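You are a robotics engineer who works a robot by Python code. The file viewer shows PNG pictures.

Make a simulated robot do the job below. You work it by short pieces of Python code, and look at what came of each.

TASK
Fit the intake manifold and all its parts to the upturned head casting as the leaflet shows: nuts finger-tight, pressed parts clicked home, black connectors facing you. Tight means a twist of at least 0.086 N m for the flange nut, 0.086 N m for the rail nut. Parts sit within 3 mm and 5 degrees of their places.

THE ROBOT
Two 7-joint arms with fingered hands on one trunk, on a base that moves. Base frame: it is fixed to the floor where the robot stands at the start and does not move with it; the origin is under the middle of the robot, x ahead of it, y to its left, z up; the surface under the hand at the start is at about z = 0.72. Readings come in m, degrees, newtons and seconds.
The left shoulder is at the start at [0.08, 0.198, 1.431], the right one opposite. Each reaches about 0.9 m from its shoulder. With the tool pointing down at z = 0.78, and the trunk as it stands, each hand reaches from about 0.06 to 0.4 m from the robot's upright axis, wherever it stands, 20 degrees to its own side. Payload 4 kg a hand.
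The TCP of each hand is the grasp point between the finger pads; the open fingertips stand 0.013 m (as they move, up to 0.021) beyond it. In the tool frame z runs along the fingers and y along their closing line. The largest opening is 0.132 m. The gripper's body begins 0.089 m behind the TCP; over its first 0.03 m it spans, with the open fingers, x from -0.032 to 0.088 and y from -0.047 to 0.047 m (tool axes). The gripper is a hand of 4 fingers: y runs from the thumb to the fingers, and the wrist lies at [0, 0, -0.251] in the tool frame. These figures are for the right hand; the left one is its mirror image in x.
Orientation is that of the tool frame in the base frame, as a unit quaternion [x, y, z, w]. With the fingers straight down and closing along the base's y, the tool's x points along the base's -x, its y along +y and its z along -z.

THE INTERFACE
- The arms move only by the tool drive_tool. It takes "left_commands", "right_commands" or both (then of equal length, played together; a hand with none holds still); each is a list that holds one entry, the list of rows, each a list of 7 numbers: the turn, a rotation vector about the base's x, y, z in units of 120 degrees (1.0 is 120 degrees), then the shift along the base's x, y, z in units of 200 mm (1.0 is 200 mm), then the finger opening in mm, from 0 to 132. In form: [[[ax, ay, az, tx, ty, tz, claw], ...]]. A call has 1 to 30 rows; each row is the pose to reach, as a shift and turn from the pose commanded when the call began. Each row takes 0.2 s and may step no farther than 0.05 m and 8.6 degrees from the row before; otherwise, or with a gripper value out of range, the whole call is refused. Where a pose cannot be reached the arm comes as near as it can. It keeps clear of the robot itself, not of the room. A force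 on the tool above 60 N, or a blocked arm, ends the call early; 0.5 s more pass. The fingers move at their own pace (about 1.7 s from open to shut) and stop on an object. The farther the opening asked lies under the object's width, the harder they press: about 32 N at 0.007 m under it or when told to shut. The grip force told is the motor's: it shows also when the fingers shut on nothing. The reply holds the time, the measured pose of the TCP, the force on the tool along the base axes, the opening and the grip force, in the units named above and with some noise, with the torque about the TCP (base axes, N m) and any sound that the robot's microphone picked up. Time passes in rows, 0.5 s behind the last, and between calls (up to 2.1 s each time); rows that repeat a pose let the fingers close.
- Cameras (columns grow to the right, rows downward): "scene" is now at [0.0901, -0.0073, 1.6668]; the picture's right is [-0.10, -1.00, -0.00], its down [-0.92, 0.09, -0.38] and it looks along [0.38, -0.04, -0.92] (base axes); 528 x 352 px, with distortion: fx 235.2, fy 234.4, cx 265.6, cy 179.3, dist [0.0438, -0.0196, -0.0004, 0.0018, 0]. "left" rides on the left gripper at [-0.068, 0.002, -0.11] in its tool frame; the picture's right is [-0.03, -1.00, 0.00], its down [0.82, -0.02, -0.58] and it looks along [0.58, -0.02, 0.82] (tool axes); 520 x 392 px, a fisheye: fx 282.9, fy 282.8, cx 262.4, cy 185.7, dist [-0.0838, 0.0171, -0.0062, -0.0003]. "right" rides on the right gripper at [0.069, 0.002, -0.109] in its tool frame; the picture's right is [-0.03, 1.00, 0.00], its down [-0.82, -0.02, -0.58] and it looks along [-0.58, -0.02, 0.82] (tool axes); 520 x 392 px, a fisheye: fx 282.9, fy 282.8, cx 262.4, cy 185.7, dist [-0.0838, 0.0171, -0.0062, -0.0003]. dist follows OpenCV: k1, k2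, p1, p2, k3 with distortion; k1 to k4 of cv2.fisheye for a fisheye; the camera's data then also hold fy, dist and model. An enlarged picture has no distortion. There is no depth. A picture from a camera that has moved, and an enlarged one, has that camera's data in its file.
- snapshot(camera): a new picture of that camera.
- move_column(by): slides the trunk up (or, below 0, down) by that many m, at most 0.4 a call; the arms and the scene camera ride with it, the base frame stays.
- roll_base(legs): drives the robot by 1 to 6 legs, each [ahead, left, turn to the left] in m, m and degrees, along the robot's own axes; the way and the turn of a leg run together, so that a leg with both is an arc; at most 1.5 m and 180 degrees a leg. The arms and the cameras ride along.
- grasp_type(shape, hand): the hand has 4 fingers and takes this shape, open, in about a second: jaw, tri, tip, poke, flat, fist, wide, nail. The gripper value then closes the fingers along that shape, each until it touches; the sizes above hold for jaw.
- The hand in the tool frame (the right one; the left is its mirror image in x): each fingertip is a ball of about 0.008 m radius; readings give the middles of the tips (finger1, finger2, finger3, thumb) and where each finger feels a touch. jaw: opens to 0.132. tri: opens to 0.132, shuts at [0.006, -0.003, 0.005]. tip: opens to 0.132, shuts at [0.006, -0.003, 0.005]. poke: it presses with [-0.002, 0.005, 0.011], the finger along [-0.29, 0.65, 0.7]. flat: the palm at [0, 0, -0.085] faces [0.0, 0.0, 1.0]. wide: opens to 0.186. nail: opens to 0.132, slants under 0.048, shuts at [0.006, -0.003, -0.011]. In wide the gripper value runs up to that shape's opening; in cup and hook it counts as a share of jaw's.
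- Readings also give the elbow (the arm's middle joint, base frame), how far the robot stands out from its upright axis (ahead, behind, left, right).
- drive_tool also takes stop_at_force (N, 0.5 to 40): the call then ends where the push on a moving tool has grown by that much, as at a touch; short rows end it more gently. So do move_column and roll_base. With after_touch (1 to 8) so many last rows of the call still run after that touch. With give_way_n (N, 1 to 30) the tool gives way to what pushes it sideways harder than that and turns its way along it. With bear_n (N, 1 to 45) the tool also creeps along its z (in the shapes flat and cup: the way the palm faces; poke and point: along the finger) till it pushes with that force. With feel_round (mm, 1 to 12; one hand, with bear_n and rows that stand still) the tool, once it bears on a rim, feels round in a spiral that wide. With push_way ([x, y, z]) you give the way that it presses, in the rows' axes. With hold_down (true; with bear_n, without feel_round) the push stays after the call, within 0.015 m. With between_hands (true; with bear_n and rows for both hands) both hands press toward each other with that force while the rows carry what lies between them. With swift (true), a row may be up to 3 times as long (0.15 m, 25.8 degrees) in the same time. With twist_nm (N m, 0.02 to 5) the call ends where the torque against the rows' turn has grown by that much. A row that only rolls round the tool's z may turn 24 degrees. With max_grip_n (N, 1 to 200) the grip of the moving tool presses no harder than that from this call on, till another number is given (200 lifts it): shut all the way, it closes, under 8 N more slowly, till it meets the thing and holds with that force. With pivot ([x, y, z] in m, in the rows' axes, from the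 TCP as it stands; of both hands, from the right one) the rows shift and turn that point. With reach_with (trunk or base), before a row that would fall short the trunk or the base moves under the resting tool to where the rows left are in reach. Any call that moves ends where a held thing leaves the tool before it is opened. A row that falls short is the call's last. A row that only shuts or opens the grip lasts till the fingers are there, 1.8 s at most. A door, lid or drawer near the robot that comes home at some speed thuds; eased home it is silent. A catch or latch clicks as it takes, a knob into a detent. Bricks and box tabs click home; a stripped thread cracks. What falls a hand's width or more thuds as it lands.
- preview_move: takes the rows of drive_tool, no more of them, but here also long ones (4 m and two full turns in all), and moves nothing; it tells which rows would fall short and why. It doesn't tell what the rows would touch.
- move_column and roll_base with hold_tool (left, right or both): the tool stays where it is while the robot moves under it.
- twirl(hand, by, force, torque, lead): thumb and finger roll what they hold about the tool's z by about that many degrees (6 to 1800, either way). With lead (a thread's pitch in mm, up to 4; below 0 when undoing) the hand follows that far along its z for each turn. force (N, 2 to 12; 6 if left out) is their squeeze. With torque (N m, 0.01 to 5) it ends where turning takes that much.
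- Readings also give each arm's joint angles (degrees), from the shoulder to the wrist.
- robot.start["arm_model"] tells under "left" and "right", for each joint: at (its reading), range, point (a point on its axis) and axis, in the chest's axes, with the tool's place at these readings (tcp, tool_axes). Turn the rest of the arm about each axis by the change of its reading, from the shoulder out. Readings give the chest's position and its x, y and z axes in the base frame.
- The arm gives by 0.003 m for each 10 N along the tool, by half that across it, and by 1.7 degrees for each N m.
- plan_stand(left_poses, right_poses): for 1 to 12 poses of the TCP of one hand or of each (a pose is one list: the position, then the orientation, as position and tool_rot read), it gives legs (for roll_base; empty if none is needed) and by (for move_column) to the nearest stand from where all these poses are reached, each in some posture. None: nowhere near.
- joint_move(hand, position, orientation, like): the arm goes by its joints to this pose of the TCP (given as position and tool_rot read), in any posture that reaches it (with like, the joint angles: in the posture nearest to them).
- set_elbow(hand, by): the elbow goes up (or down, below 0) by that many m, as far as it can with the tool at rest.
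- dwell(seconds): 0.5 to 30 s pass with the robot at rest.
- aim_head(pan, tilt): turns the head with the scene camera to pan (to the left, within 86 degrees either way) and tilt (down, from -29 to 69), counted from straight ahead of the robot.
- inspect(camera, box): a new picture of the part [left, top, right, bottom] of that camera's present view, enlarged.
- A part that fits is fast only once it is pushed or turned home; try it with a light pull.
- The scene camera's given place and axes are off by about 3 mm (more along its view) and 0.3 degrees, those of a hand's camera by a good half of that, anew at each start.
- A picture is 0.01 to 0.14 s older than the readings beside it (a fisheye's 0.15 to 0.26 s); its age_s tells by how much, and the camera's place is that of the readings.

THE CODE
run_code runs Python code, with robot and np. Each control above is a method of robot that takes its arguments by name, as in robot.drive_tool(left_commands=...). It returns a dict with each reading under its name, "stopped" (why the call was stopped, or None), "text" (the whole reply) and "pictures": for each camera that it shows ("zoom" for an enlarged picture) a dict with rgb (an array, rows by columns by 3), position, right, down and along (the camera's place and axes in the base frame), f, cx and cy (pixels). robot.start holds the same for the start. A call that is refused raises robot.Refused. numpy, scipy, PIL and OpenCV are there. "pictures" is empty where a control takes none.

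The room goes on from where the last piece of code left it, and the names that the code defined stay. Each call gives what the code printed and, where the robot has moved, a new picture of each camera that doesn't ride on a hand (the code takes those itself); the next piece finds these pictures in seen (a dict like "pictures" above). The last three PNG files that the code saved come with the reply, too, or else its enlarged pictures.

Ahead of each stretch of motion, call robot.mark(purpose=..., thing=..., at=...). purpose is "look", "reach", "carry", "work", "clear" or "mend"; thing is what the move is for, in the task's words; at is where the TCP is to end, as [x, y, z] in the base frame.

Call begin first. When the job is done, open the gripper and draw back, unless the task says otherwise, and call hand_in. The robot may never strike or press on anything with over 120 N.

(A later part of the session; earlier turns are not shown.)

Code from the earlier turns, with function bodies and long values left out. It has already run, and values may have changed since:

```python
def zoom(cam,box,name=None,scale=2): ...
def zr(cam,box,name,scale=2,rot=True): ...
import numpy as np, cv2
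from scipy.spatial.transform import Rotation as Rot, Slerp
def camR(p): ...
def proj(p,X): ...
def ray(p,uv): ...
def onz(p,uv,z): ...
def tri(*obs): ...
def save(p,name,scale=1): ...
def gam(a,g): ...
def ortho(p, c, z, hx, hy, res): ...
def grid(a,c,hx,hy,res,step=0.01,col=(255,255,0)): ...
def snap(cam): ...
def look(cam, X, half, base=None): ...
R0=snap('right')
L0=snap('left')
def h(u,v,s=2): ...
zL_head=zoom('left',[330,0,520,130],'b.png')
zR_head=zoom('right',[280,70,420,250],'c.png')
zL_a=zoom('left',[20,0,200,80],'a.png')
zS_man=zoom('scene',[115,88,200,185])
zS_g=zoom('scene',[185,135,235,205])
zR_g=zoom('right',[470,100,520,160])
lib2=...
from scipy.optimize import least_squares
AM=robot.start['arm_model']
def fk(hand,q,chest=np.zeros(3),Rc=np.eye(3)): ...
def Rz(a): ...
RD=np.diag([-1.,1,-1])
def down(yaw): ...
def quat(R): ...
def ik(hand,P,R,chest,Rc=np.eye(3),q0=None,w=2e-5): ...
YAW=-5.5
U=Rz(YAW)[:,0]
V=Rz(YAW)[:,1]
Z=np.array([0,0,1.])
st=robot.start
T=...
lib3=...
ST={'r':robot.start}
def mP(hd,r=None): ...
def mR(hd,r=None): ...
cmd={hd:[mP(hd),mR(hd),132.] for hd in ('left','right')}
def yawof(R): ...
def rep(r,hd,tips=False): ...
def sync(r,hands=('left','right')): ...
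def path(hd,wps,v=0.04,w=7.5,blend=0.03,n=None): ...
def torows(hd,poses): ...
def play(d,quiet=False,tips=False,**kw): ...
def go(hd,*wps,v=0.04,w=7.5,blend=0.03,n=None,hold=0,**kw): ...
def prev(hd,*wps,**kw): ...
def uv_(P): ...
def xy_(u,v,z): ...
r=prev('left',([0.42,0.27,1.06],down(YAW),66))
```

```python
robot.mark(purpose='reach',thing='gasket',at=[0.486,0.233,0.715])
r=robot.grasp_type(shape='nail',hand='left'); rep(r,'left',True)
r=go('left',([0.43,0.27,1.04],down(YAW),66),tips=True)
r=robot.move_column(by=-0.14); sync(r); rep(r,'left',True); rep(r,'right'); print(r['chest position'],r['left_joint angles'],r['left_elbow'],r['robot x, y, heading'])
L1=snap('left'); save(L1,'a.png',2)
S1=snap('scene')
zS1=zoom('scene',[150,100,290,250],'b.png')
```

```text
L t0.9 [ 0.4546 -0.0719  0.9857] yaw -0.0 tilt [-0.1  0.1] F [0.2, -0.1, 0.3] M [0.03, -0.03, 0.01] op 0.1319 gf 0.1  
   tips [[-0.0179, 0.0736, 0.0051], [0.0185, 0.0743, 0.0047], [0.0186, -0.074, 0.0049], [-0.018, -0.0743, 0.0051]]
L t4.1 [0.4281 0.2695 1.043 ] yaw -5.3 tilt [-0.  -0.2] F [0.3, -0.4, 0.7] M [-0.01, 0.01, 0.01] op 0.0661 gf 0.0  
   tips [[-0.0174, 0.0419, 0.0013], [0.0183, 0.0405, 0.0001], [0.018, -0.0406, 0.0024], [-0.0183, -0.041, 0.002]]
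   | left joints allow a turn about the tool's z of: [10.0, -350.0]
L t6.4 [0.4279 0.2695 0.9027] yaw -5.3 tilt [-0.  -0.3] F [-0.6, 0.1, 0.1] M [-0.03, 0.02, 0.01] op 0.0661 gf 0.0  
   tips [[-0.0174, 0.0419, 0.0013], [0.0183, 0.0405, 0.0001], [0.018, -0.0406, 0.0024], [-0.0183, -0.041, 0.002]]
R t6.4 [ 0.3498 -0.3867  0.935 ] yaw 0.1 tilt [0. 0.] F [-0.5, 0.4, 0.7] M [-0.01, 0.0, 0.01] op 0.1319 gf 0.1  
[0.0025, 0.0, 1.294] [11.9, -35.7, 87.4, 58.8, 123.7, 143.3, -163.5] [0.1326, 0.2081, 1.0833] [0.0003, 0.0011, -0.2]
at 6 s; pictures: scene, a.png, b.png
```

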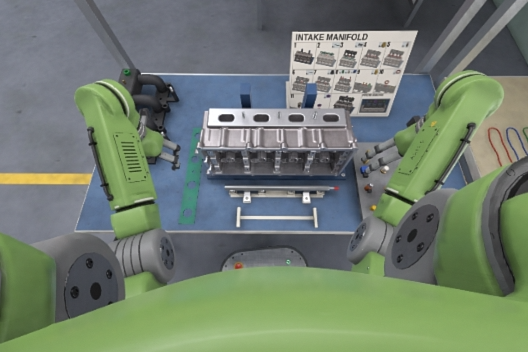

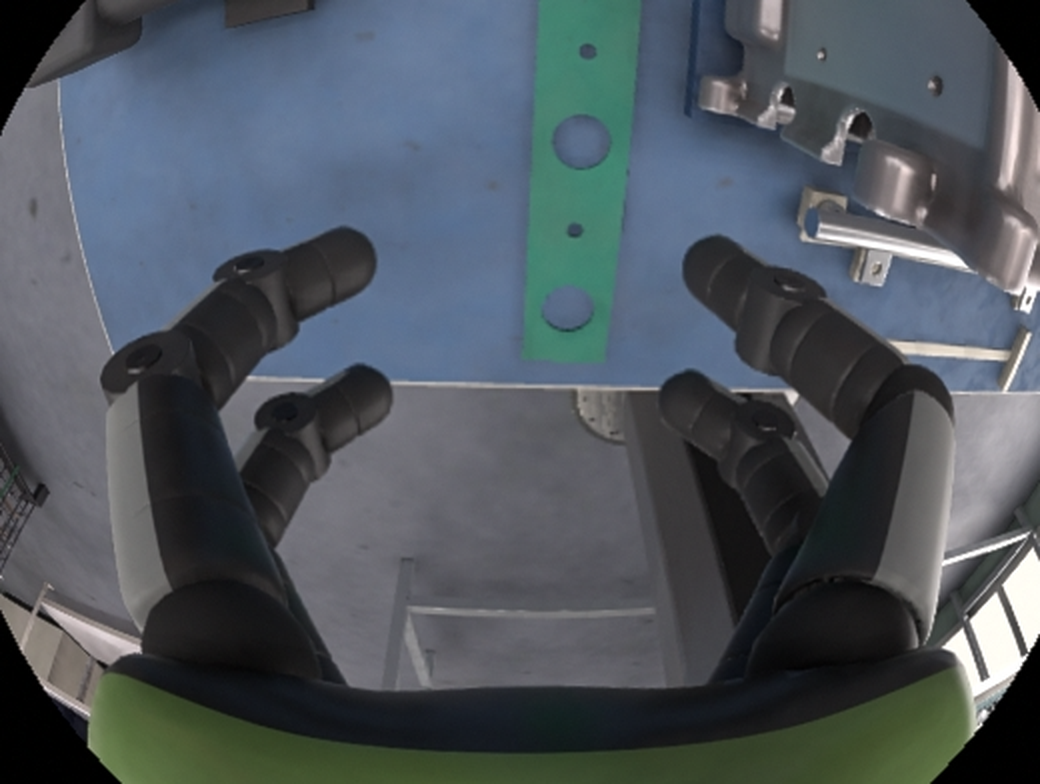

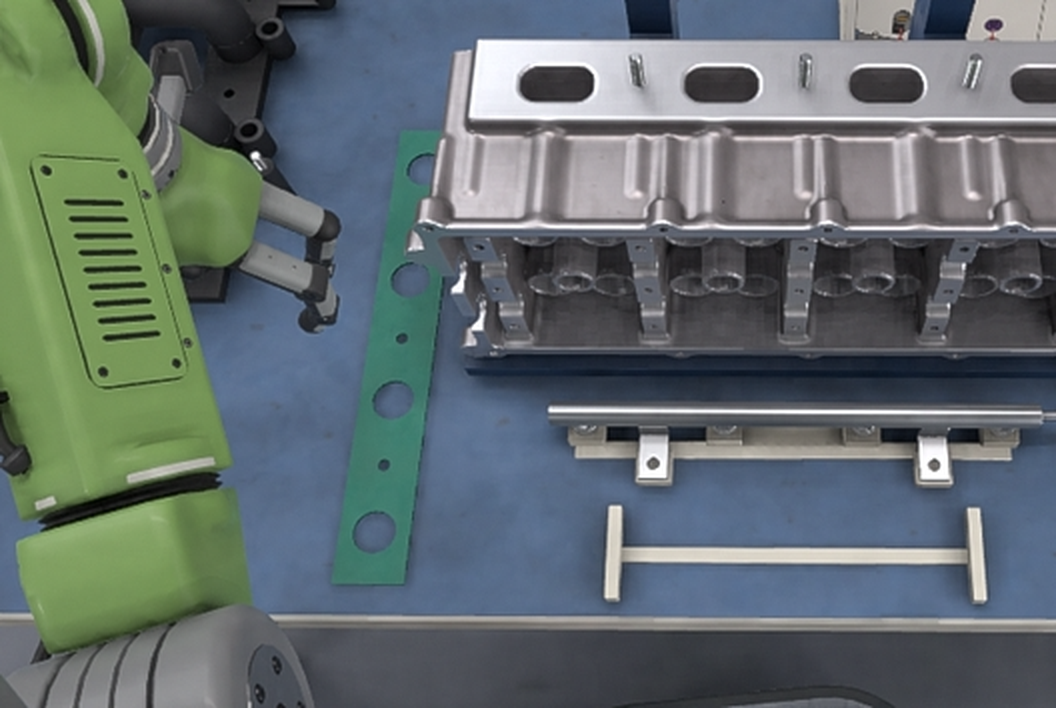

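```python
zL1a=zoom('left',[250,0,400,150],'a.png')
zL1b=zoom('left',[380,0,520,150],'b.png')
zS1g=zoom('scene',[170,125,240,228],'c.png')
zS1s=zoom('scene',[205,100,293,135]); zS1t=zoom('scene',[275,100,363,135])
```

```text
at 6 s; pictures: a.png, b.png, c.png
```

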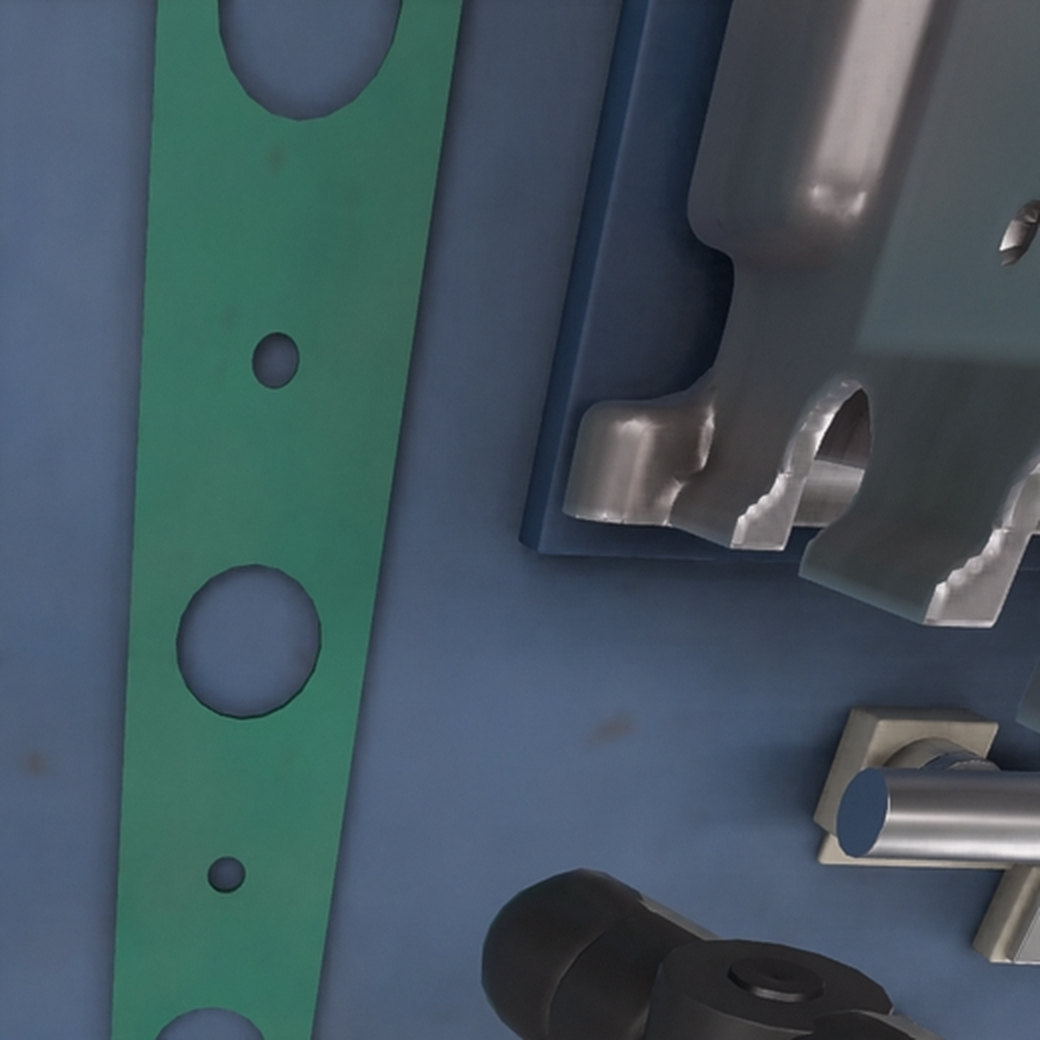

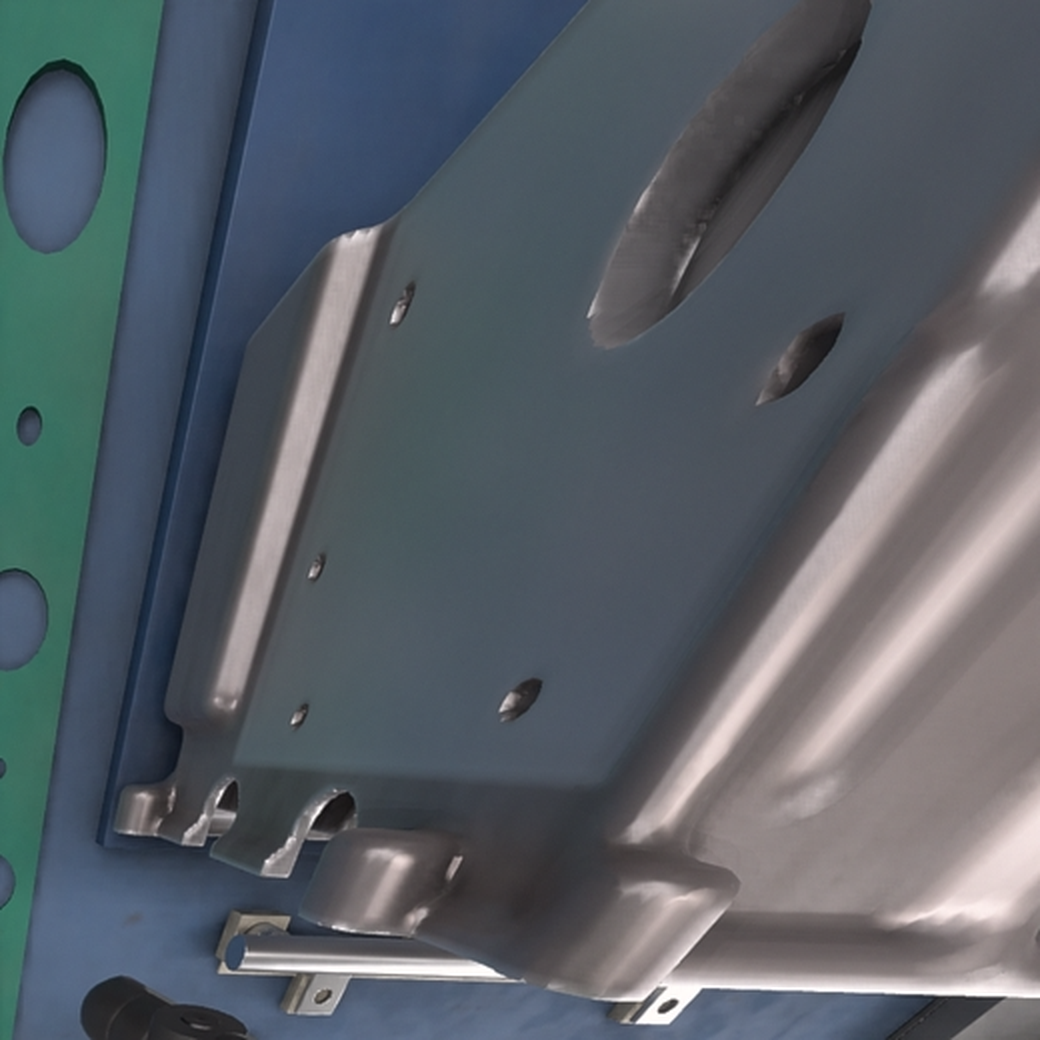

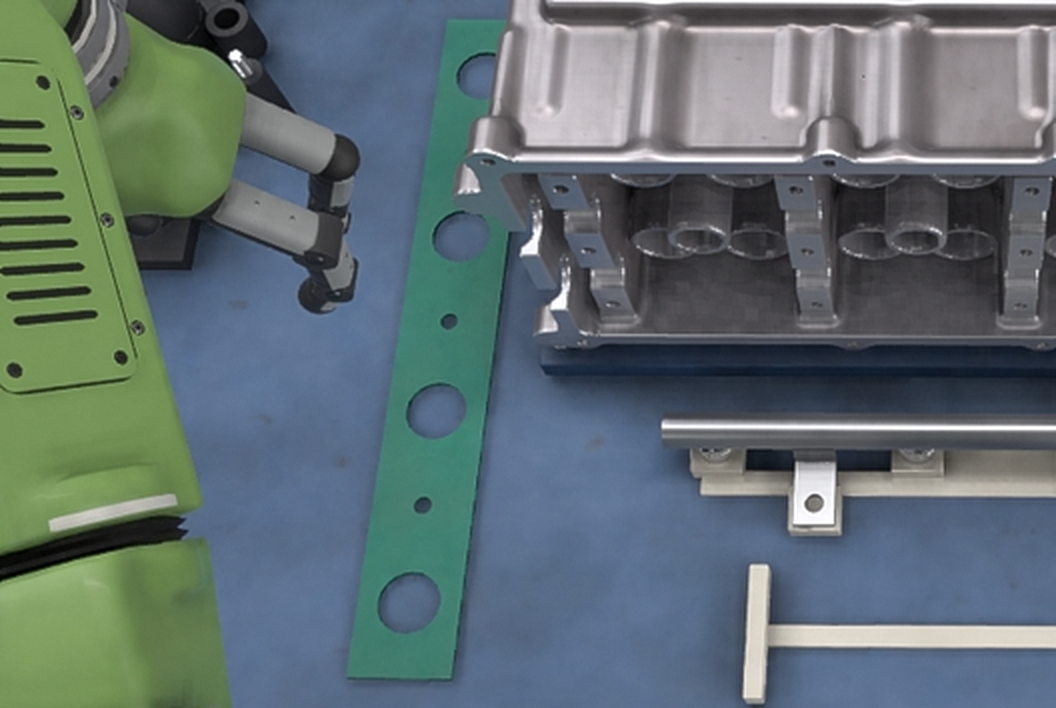

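```python
def T3(n,*o):
    X,e=tri(*o); print(n,X,'uv',uv_(X),e); return X
T3('hole mid',(zL1a,h(275,360)),(zS1g,h(449,321)),(zS_g,h(450,500)))
T3('hole near',(zL1a,h(226,874)),(zS1g,h(423,505)))
T3('hole near +R',(zL1a,h(226,874)),(zR_g,h(767,255)))
T3('big3',(zL1a,h(249,641)),(zS1g,h(436,411)))
T3('big3 +R',(zL1a,h(249,641)),(zR_g,h(599,455)))
T3('plate corner',(zL1a,h(538,553)),(zS1g,h(541,363)))
T3('low lug',(zL1a,h(566,508)),(zS1g,h(534,333)))
T3('low shell',(zL1a,h(732,546)),(zS1g,h(552,312)))
T3('mid shell',(zL1a,h(922,622)),(zS1g,h(520,253)))
T3('up lug',(zL1b,h(305,912)),(zS1g,h(456,190)))
T3('rail end',(zL1a,h(863,812)),(zS1g,h(663,432)))
for z in (.708,.712):
  print(z,[uv_(onz(zL1a,h(*p),z)) for p in [(275,360),(226,874),(157,0),(112,1030),(462,0),(313,1030)]])
zL1c=zoom('left',[150,100,210,160],'a.png')
zL1d=zoom('left',[320,105,380,165],'b.png')
zS1f=zoom('scene',[160,135,190,170],'c.png')
```

```text
hole mid [0.4849 0.2334 0.7094] uv [0.4603 0.2788 0.7094] [1.07, 0.36, 0.96]
hole near [0.3784 0.2451 0.7081] uv [0.3532 0.2803 0.7081] [0.19, 0.19]
hole near +R [0.3751 0.2454 0.7032] uv [0.3498 0.2802 0.7032] [1.32, 1.32]
big3 [0.432  0.2394 0.7079] uv [0.407  0.2797 0.7079] [0.01, 0.01]
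big3 +R [0.429  0.2396 0.7029] uv [0.4041 0.2796 0.7029] [1.98, 1.98]
plate corner [0.4485 0.1802 0.7211] uv [0.4291 0.2223 0.7211] [1.08, 1.08]
low lug [0.4589 0.1804 0.7373] uv [0.4395 0.2235 0.7373] [1.4, 1.4]
low shell [0.4551 0.1625 0.7707] uv [0.4374 0.2054 0.7707] [0.26, 0.26]
mid shell [0.456  0.1637 0.8357] uv [0.4382 0.2067 0.8357] [0.85, 0.85]
up lug [0.4607 0.1805 0.8892] uv [0.4413 0.2239 0.8892] [2.59, 2.59]
rail end [0.3954 0.1112 0.7412] uv [0.383  0.1486 0.7412] [0.54, 0.54]
0.708 [array([0.4595, 0.2794, 0.708 ]), array([0.353 , 0.2804, 0.708 ]), array([0.5116, 0.3057, 0.708 ]), array([0.3089, 0.3073, 0.708 ]), array([0.5132, 0.2521, 0.708 ]), array([0.3105, 0.2535, 0.708 ])]
0.712 [array([0.4596, 0.2799, 0.712 ]), array([0.3545, 0.2808, 0.712 ]), array([0.511 , 0.3058, 0.712 ]), array([0.311 , 0.3074, 0.712 ]), array([0.5126, 0.2529, 0.712 ]), array([0.3125, 0.2543, 0.712 ])]
at 6 s; pictures: a.png, b.png, c.png
```

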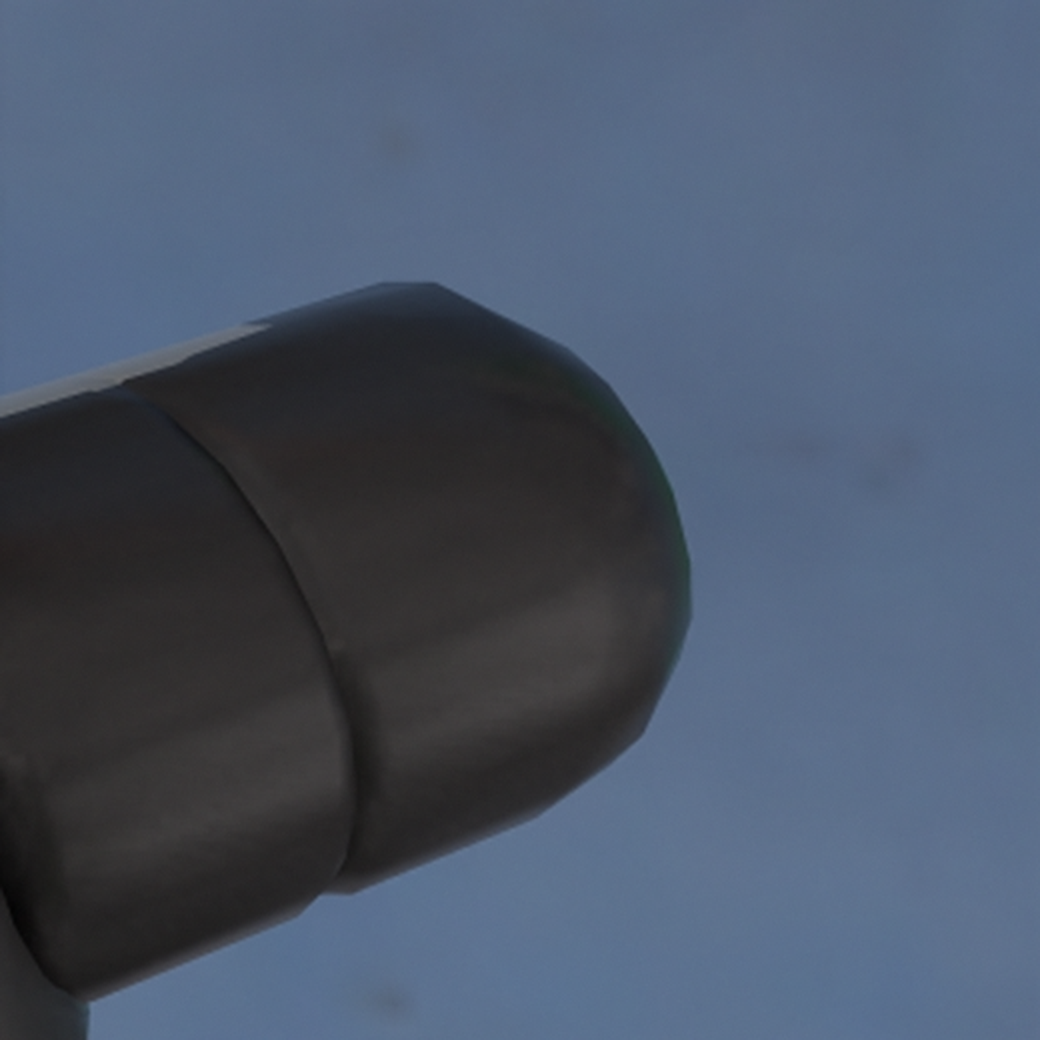

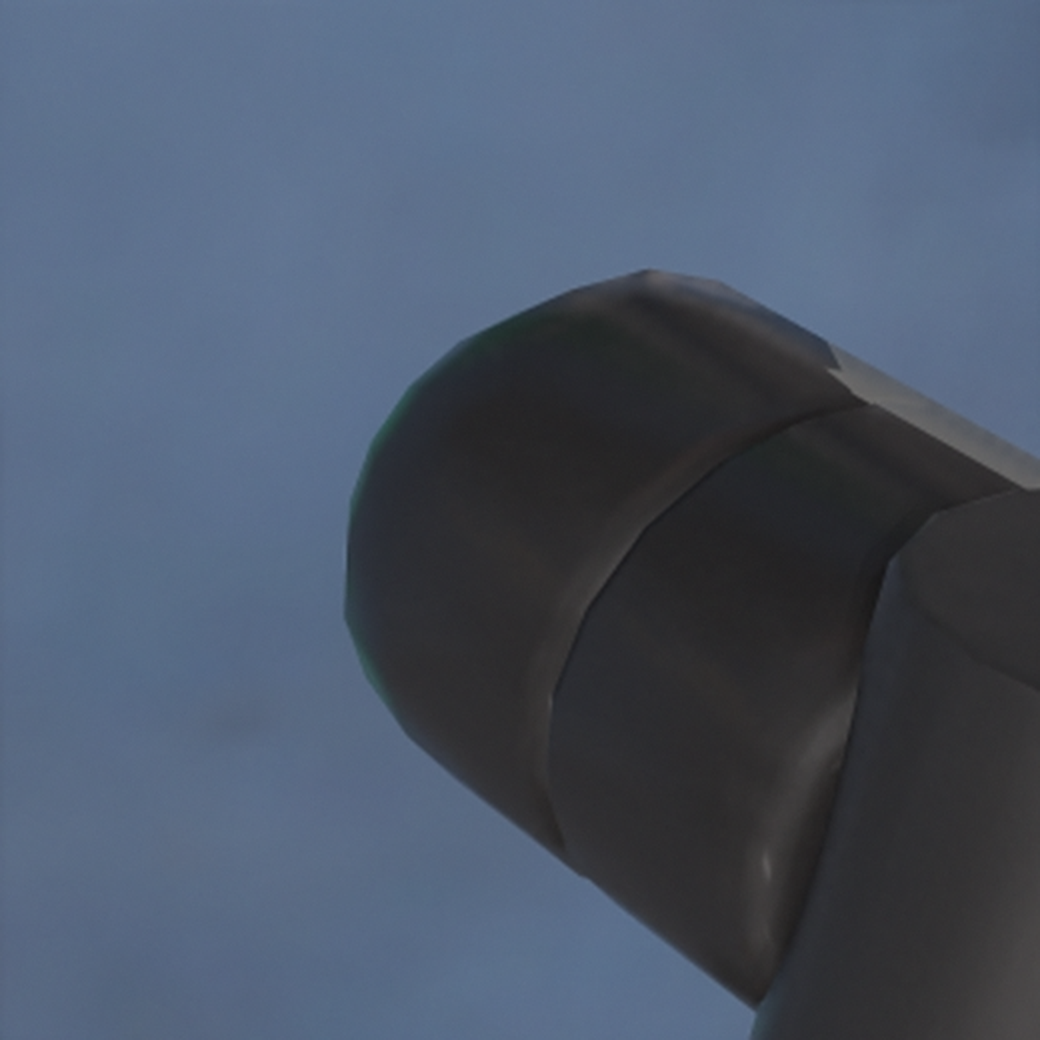

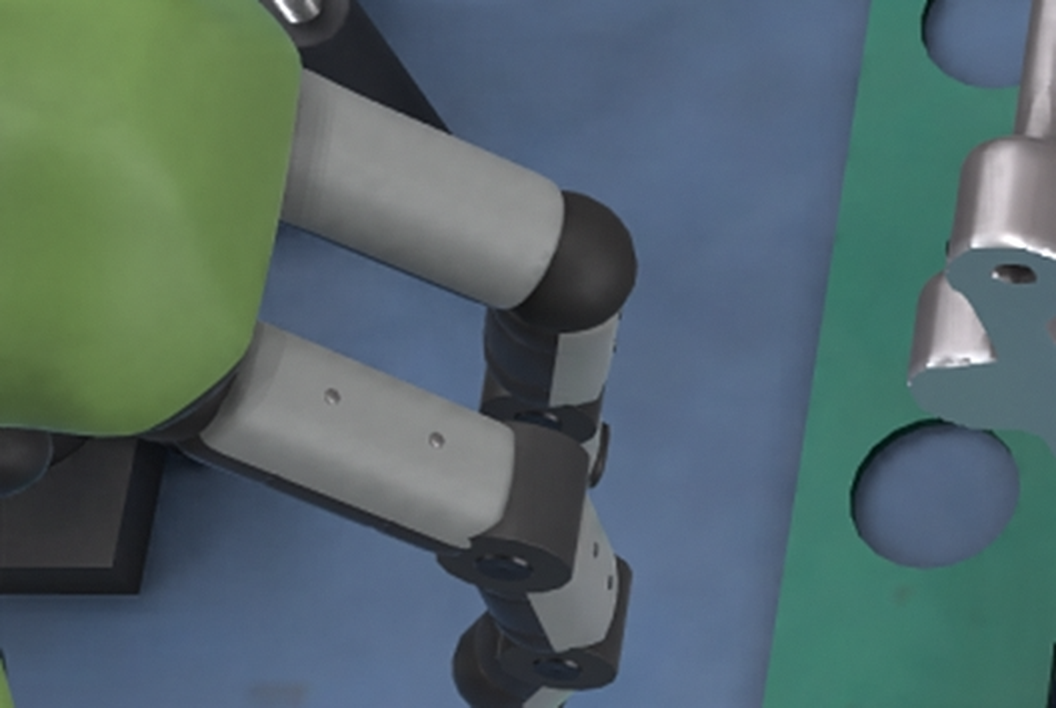

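```python
Pg=xy_(0.397,0.2800,0.745); Rg=down(-6.0)
robot.mark(purpose='reach',thing='gasket',at=[Pg[0],Pg[1],0.715])
sync(ST['r'],['left'])
prev('left',(xy_(0.39,0.285,0.84),Rg,63),(Pg,Rg,63))
r=go('left',(xy_(0.39,0.285,0.84),Rg,63),(Pg,Rg,63),v=0.03,tips=True)
L2=snap('left'); save(L2,'a.png',2)
c=xy_(0.44,0.28,0); save(grid(ortho(L2,c,0.709,.1,.1,.0002),c,.1,.1,.0002),'b.png')
zoom('scene',[160,140,240,215],'c.png')
```

```text
every row is in reach
left fingertips at the last pose, as now bent (base frame): [[0.445, 0.28, 0.745], [0.409, 0.284, 0.745], [0.4, 0.202, 0.744], [0.436, 0.198, 0.745]]
L t8.2 [0.4219 0.2405 0.7458] yaw -6.4 tilt [0.3 0.4] F [-0.1, 0.1, 0.3] M [-0.02, 0.04, 0.0] op 0.0622 gf 0.1  
   tips [[-0.0178, 0.0397, -0.0012], [0.0182, 0.0392, -0.0007], [0.0182, -0.0389, -0.0008], [-0.0186, -0.0386, -0.0011]]
   | left joints allow a turn about the tool's z of: [30.0, -320.0]
at 8 s; pictures: scene, a.png, b.png, c.png
```

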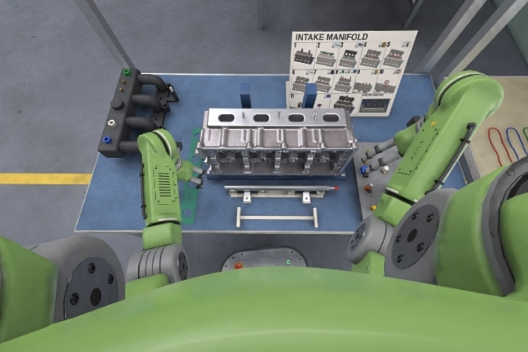

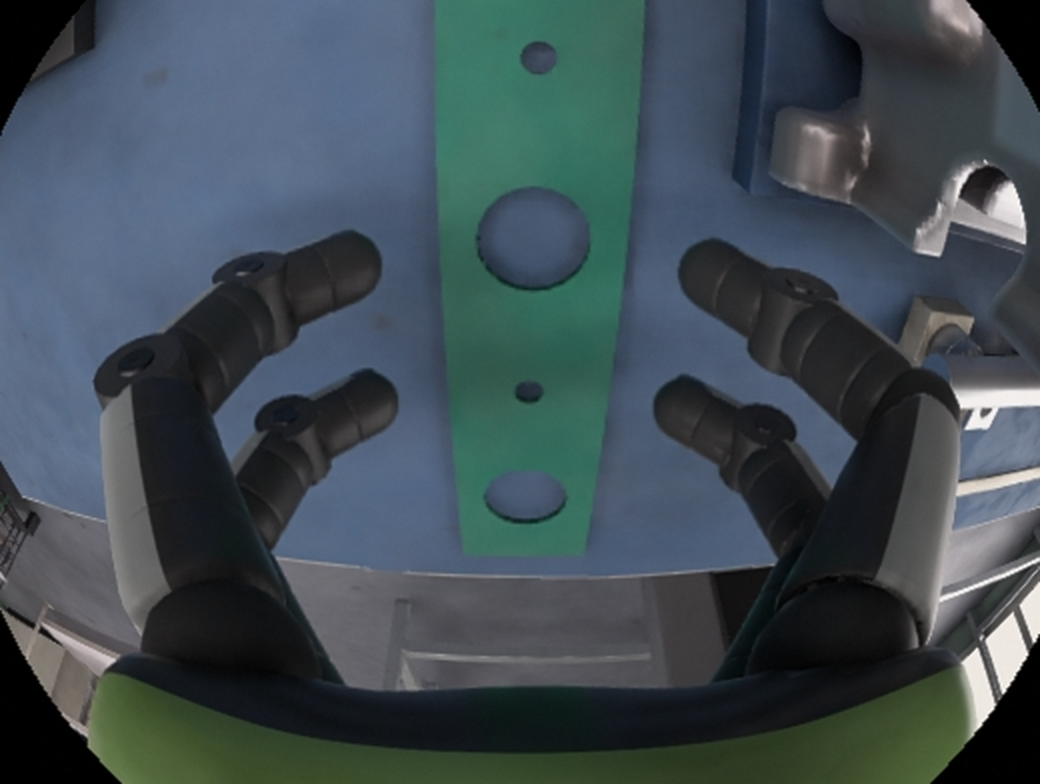

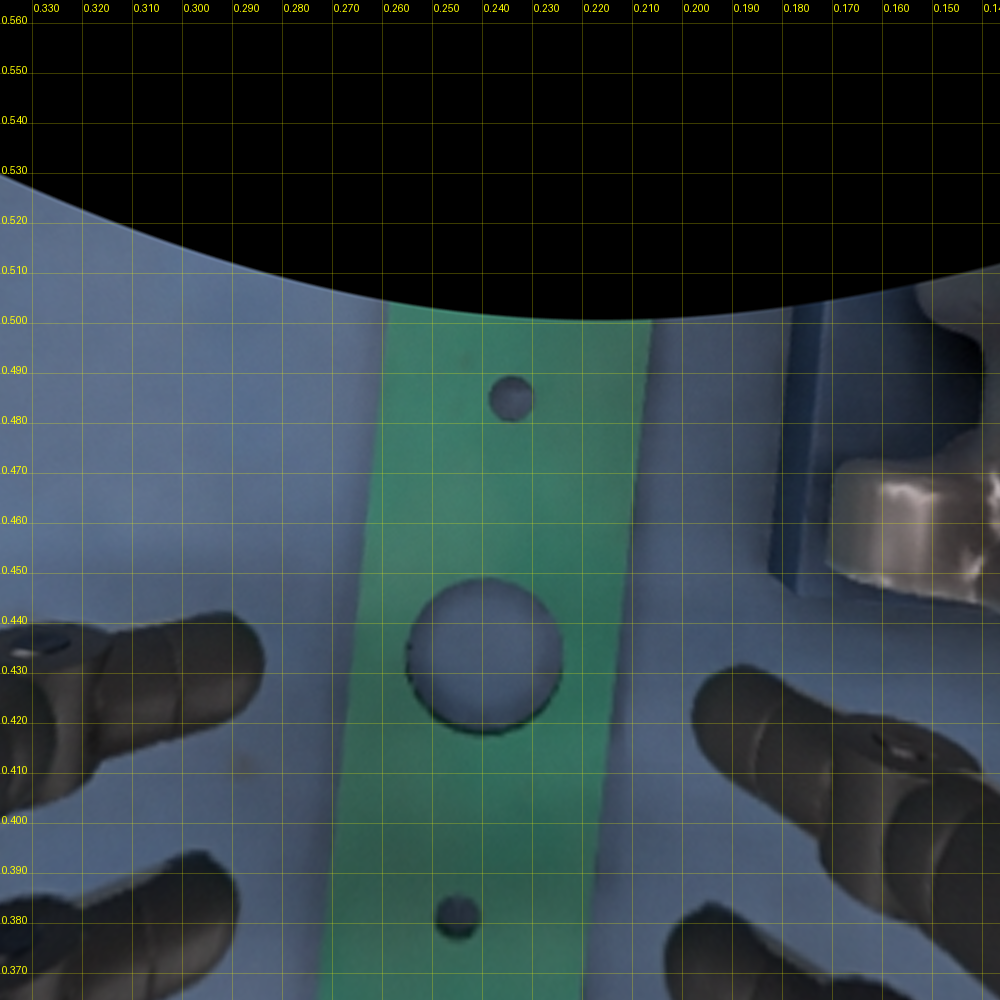

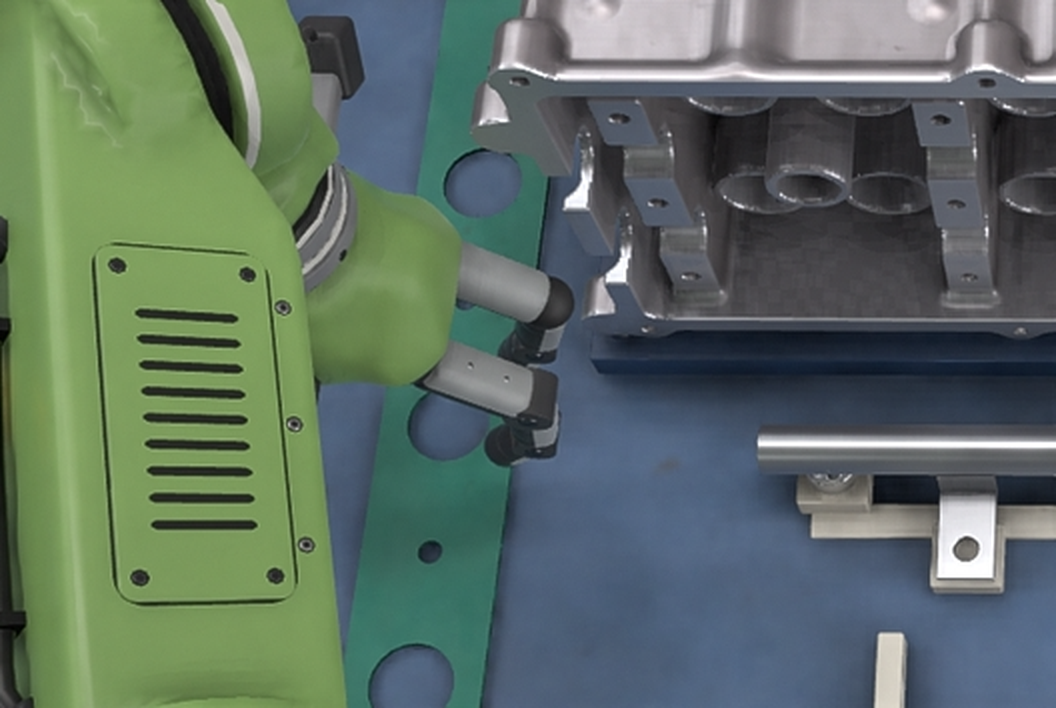

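```python
P=cmd['left'][0].copy(); P[2]=0.706
r=go('left',(P,down(-5.7),63),v=0.006,stop_at_force=3,tips=True)
L3=snap('left'); save(L3,'a.png',2)
```

```text
L t10.7 [0.4228 0.2412 0.7107] yaw -5.8 tilt [0.1 0.3] F [0.1, -0.6, -0.5] M [0.02, 0.01, 0.01] op 0.0622 gf 0.2 STOP: stopped in row 9 (left hand): the force on the tool changed by as much as was asked; the commanded pose now lies on the row's line, as far along as the tool got
   tips [[-0.0178, 0.0397, -0.0012], [0.0182, 0.0392, -0.0007], [0.0182, -0.0389, -0.0008], [-0.0186, -0.0386, -0.0011]]
   | left joints allow a turn about the tool's z of: [40.0, -310.0] | stopped in row 9 (left hand): the force on the tool changed by as much as was asked; the commanded pose now lies on the row's line, as far along as the tool got
at 11 s; pictures: scene, a.png
```

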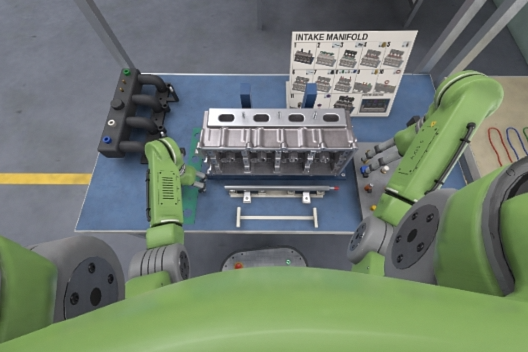

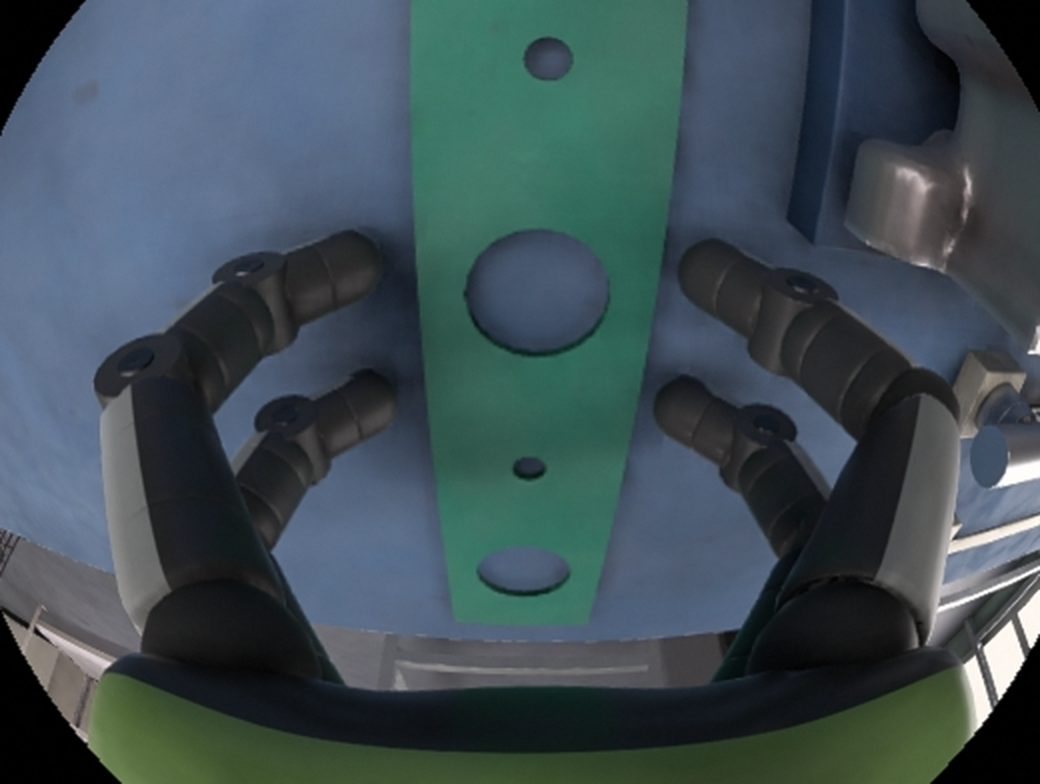

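```python
def still(hd,gs,**kw):
    P,R,_=cmd[hd]; return play({hd:[(P.copy(),R.copy(),g) for g in gs]},**kw)
r=still('left',[63,63,63,0,0],bear_n=4,max_grip_n=8,tips=True)
L3=snap('left'); save(L3,'a.png',2)
```

```text
L t12.2 [0.422  0.2433 0.7057] yaw -5.8 tilt [0.1 0.3] F [-0.7, 0.4, 0.1] M [0.01, 0.0, 0.02] op 0.0462 gf 0.1  
   tips [[-0.0177, 0.0292, -0.0106], [0.0181, 0.028, -0.0107], [0.019, -0.0292, -0.011], [-0.0182, -0.0308, -0.0108]]
   | left_mean force: [-0.23, 0.01, 1.86] | left joints allow a turn about the tool's z of: [40.0, -310.0]
at 12 s; pictures: scene, a.png
```

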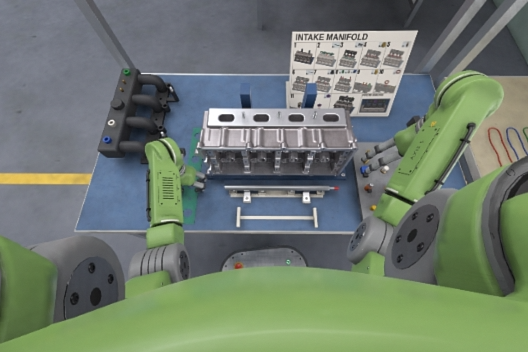

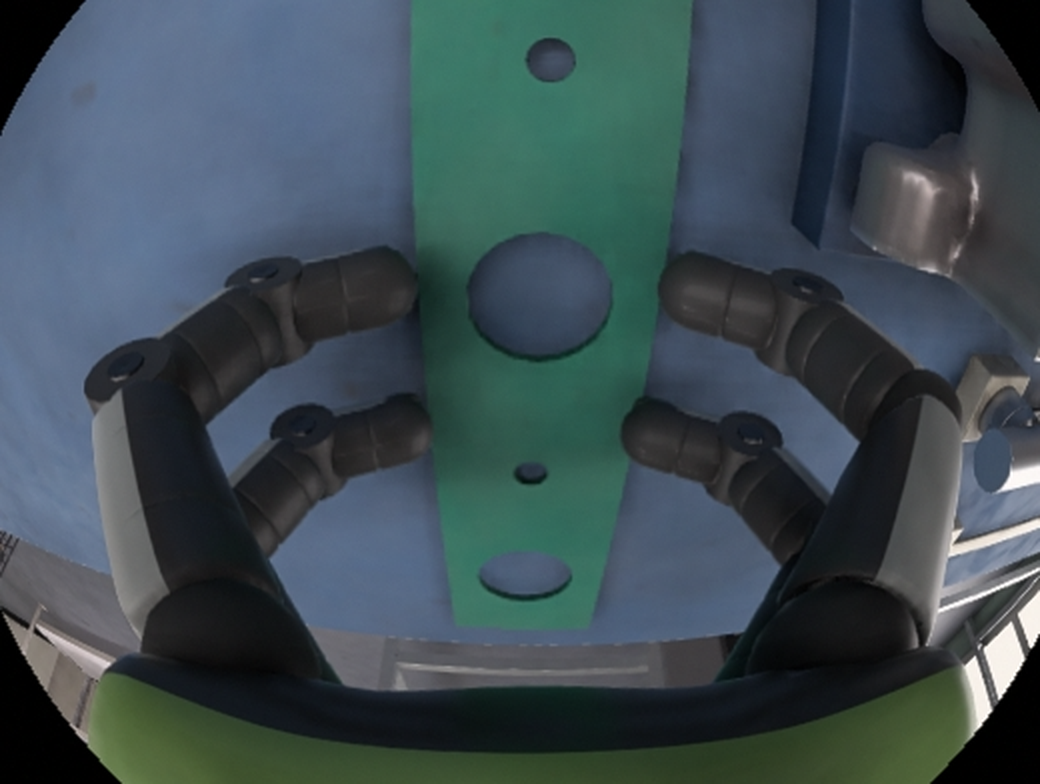

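```python
r=robot.snapshot(camera='left'); print(r['text']); print(r.keys()); save(r['pictures']['left'],'a.png',2)
zoom('left',[170,110,360,240],'b.png')
zoom('scene',[175,160,215,195],'c.png')
```

```text
taken
dict_keys(['stopped', 'text', 'taken', 'pictures'])
at 14 s; pictures: a.png, b.png, c.png
```

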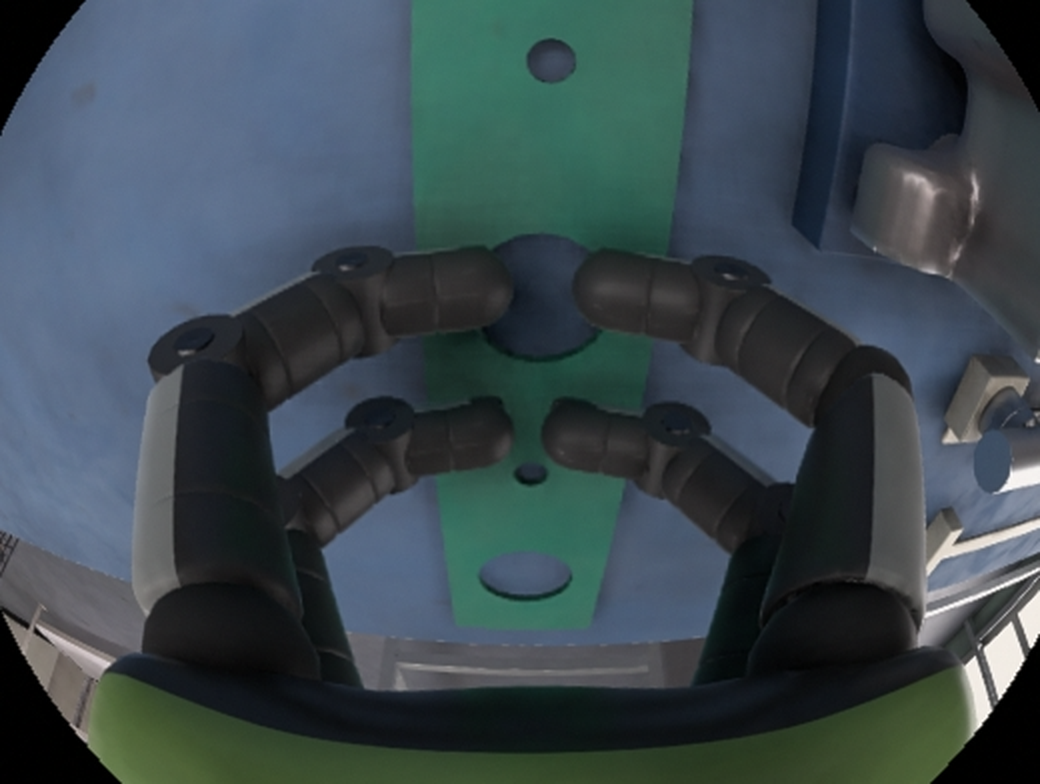

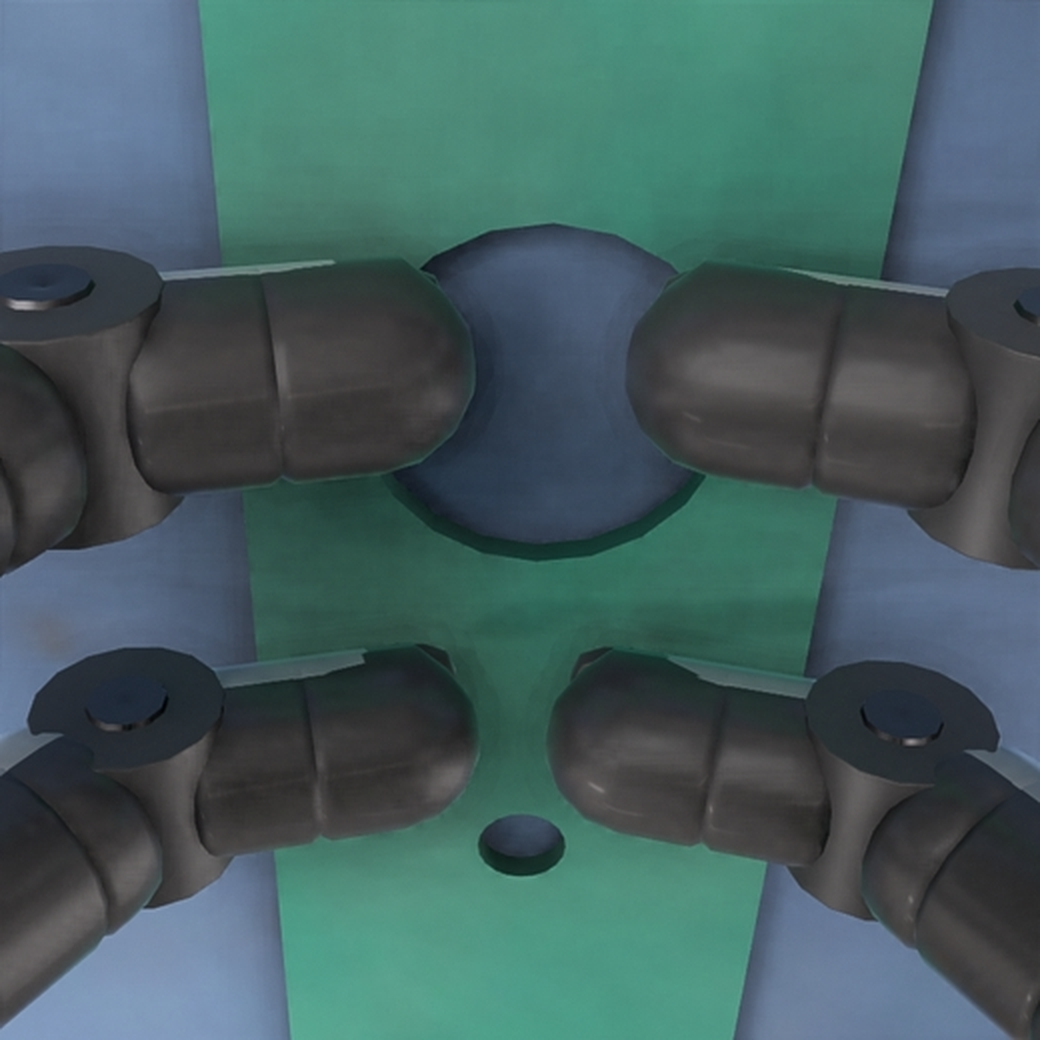

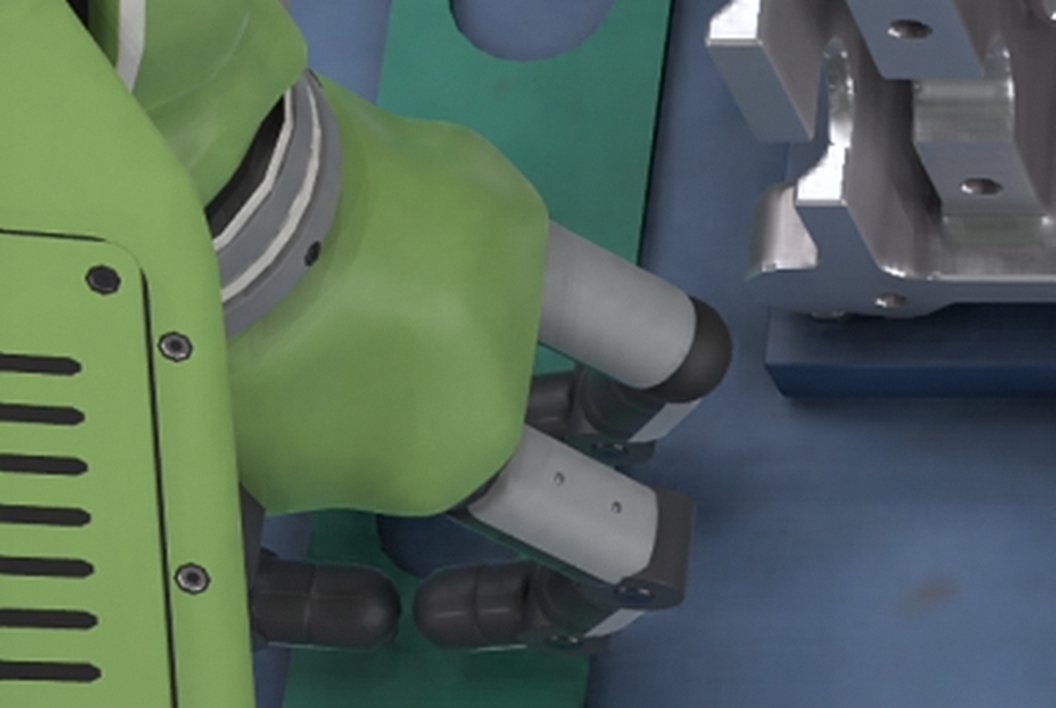

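```python
robot.mark(purpose='mend',thing='gasket',at=[0.422,0.2415,0.702])
Lc=snap('left')
def tool_of(cam,hd):
    # tool pose implied by the camera's own data
    Rct=R_ct[hd]; R=camR(cam)@Rct.T; return np.asarray(cam['position'])-R@p_ct[hd],R
R_ct={};p_ct={}
for hd,pic in (('left',L0),('right',R0)):
    R=mR(hd,robot.start); R_ct[hd]=R.T@camR(pic); p_ct[hd]=R.T@(pic['position']-mP(hd,robot.start)); print(hd,p_ct[hd],R_ct[hd].T)
print('tool by cam',tool_of(Lc,'left')[0], mP('left'))
zc=zoom('left',[170,110,360,240])
e=[onz(zc,h(*p),.7065) for p in [(203,20),(287,1020),(929,20),(738,1020),(521,845)]]
print(np.array([uv_(x) for x in e]), uv_(mP('left')))
```

```text
left [-0.0674  0.0038 -0.1113] [[-0.0245 -0.9997 -0.0017]
 [ 0.8165 -0.0191 -0.5771]
 [ 0.5769 -0.0155  0.8167]]
right [ 0.0695  0.0013 -0.1098] [[-0.0285  0.9996 -0.0021]
 [-0.8155 -0.0244 -0.5782]
 [-0.578  -0.0148  0.8159]]
tool by cam [0.4236 0.2411 0.7044] [0.422  0.2433 0.7057]
[[0.4386 0.3056 0.7065]
 [0.3237 0.307  0.7065]
 [0.4398 0.2523 0.7065]
 [0.3253 0.2531 0.7065]
 [0.354  0.2798 0.7065]] [0.3967 0.2826 0.7057]
at 14 s; pictures: 064_zoom.png
```

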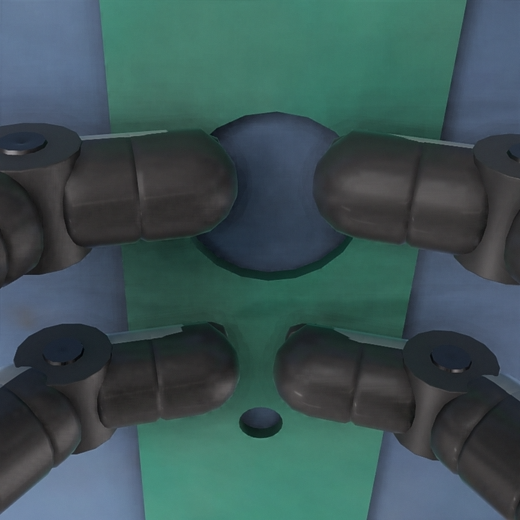

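```python
for i in range(4):
    a=snap('left'); b=snap('right'); print(a['position'],a['along'],a['right'],b['position'],b['along'])
for pic in (L1,L2,L3): print(pic['position'])
print(cmd['left'])
```

```text
[0.4908 0.2373 0.8158] [-0.5742  0.0485 -0.8172] [-0.0749 -0.9971 -0.0066] [ 0.2812 -0.3869  1.0445] [ 0.5762 -0.0133 -0.8172]
[0.4908 0.2373 0.8158] [-0.5742  0.0485 -0.8172] [-0.0749 -0.9971 -0.0066] [ 0.2812 -0.3869  1.0445] [ 0.5762 -0.0133 -0.8172]
[0.4908 0.2373 0.8158] [-0.5742  0.0485 -0.8172] [-0.0749 -0.9971 -0.0066] [ 0.2812 -0.3869  1.0445] [ 0.5762 -0.0133 -0.8172]
[0.4908 0.2373 0.8158] [-0.5742  0.0485 -0.8172] [-0.0749 -0.9971 -0.0066] [ 0.2812 -0.3869  1.0445] [ 0.5762 -0.0133 -0.8172]
[0.4963 0.2672 1.0128]
[0.4913 0.2359 0.8549]
[0.4907 0.2373 0.8158]
[array([0.422 , 0.2433, 0.7057]), array([[-0.9948,  0.1018,  0.0023],
       [ 0.1018,  0.9948,  0.0059],
       [-0.0017,  0.0061, -1.    ]]), 0]
at 14 s; pictures: none, as the robot has not moved
```

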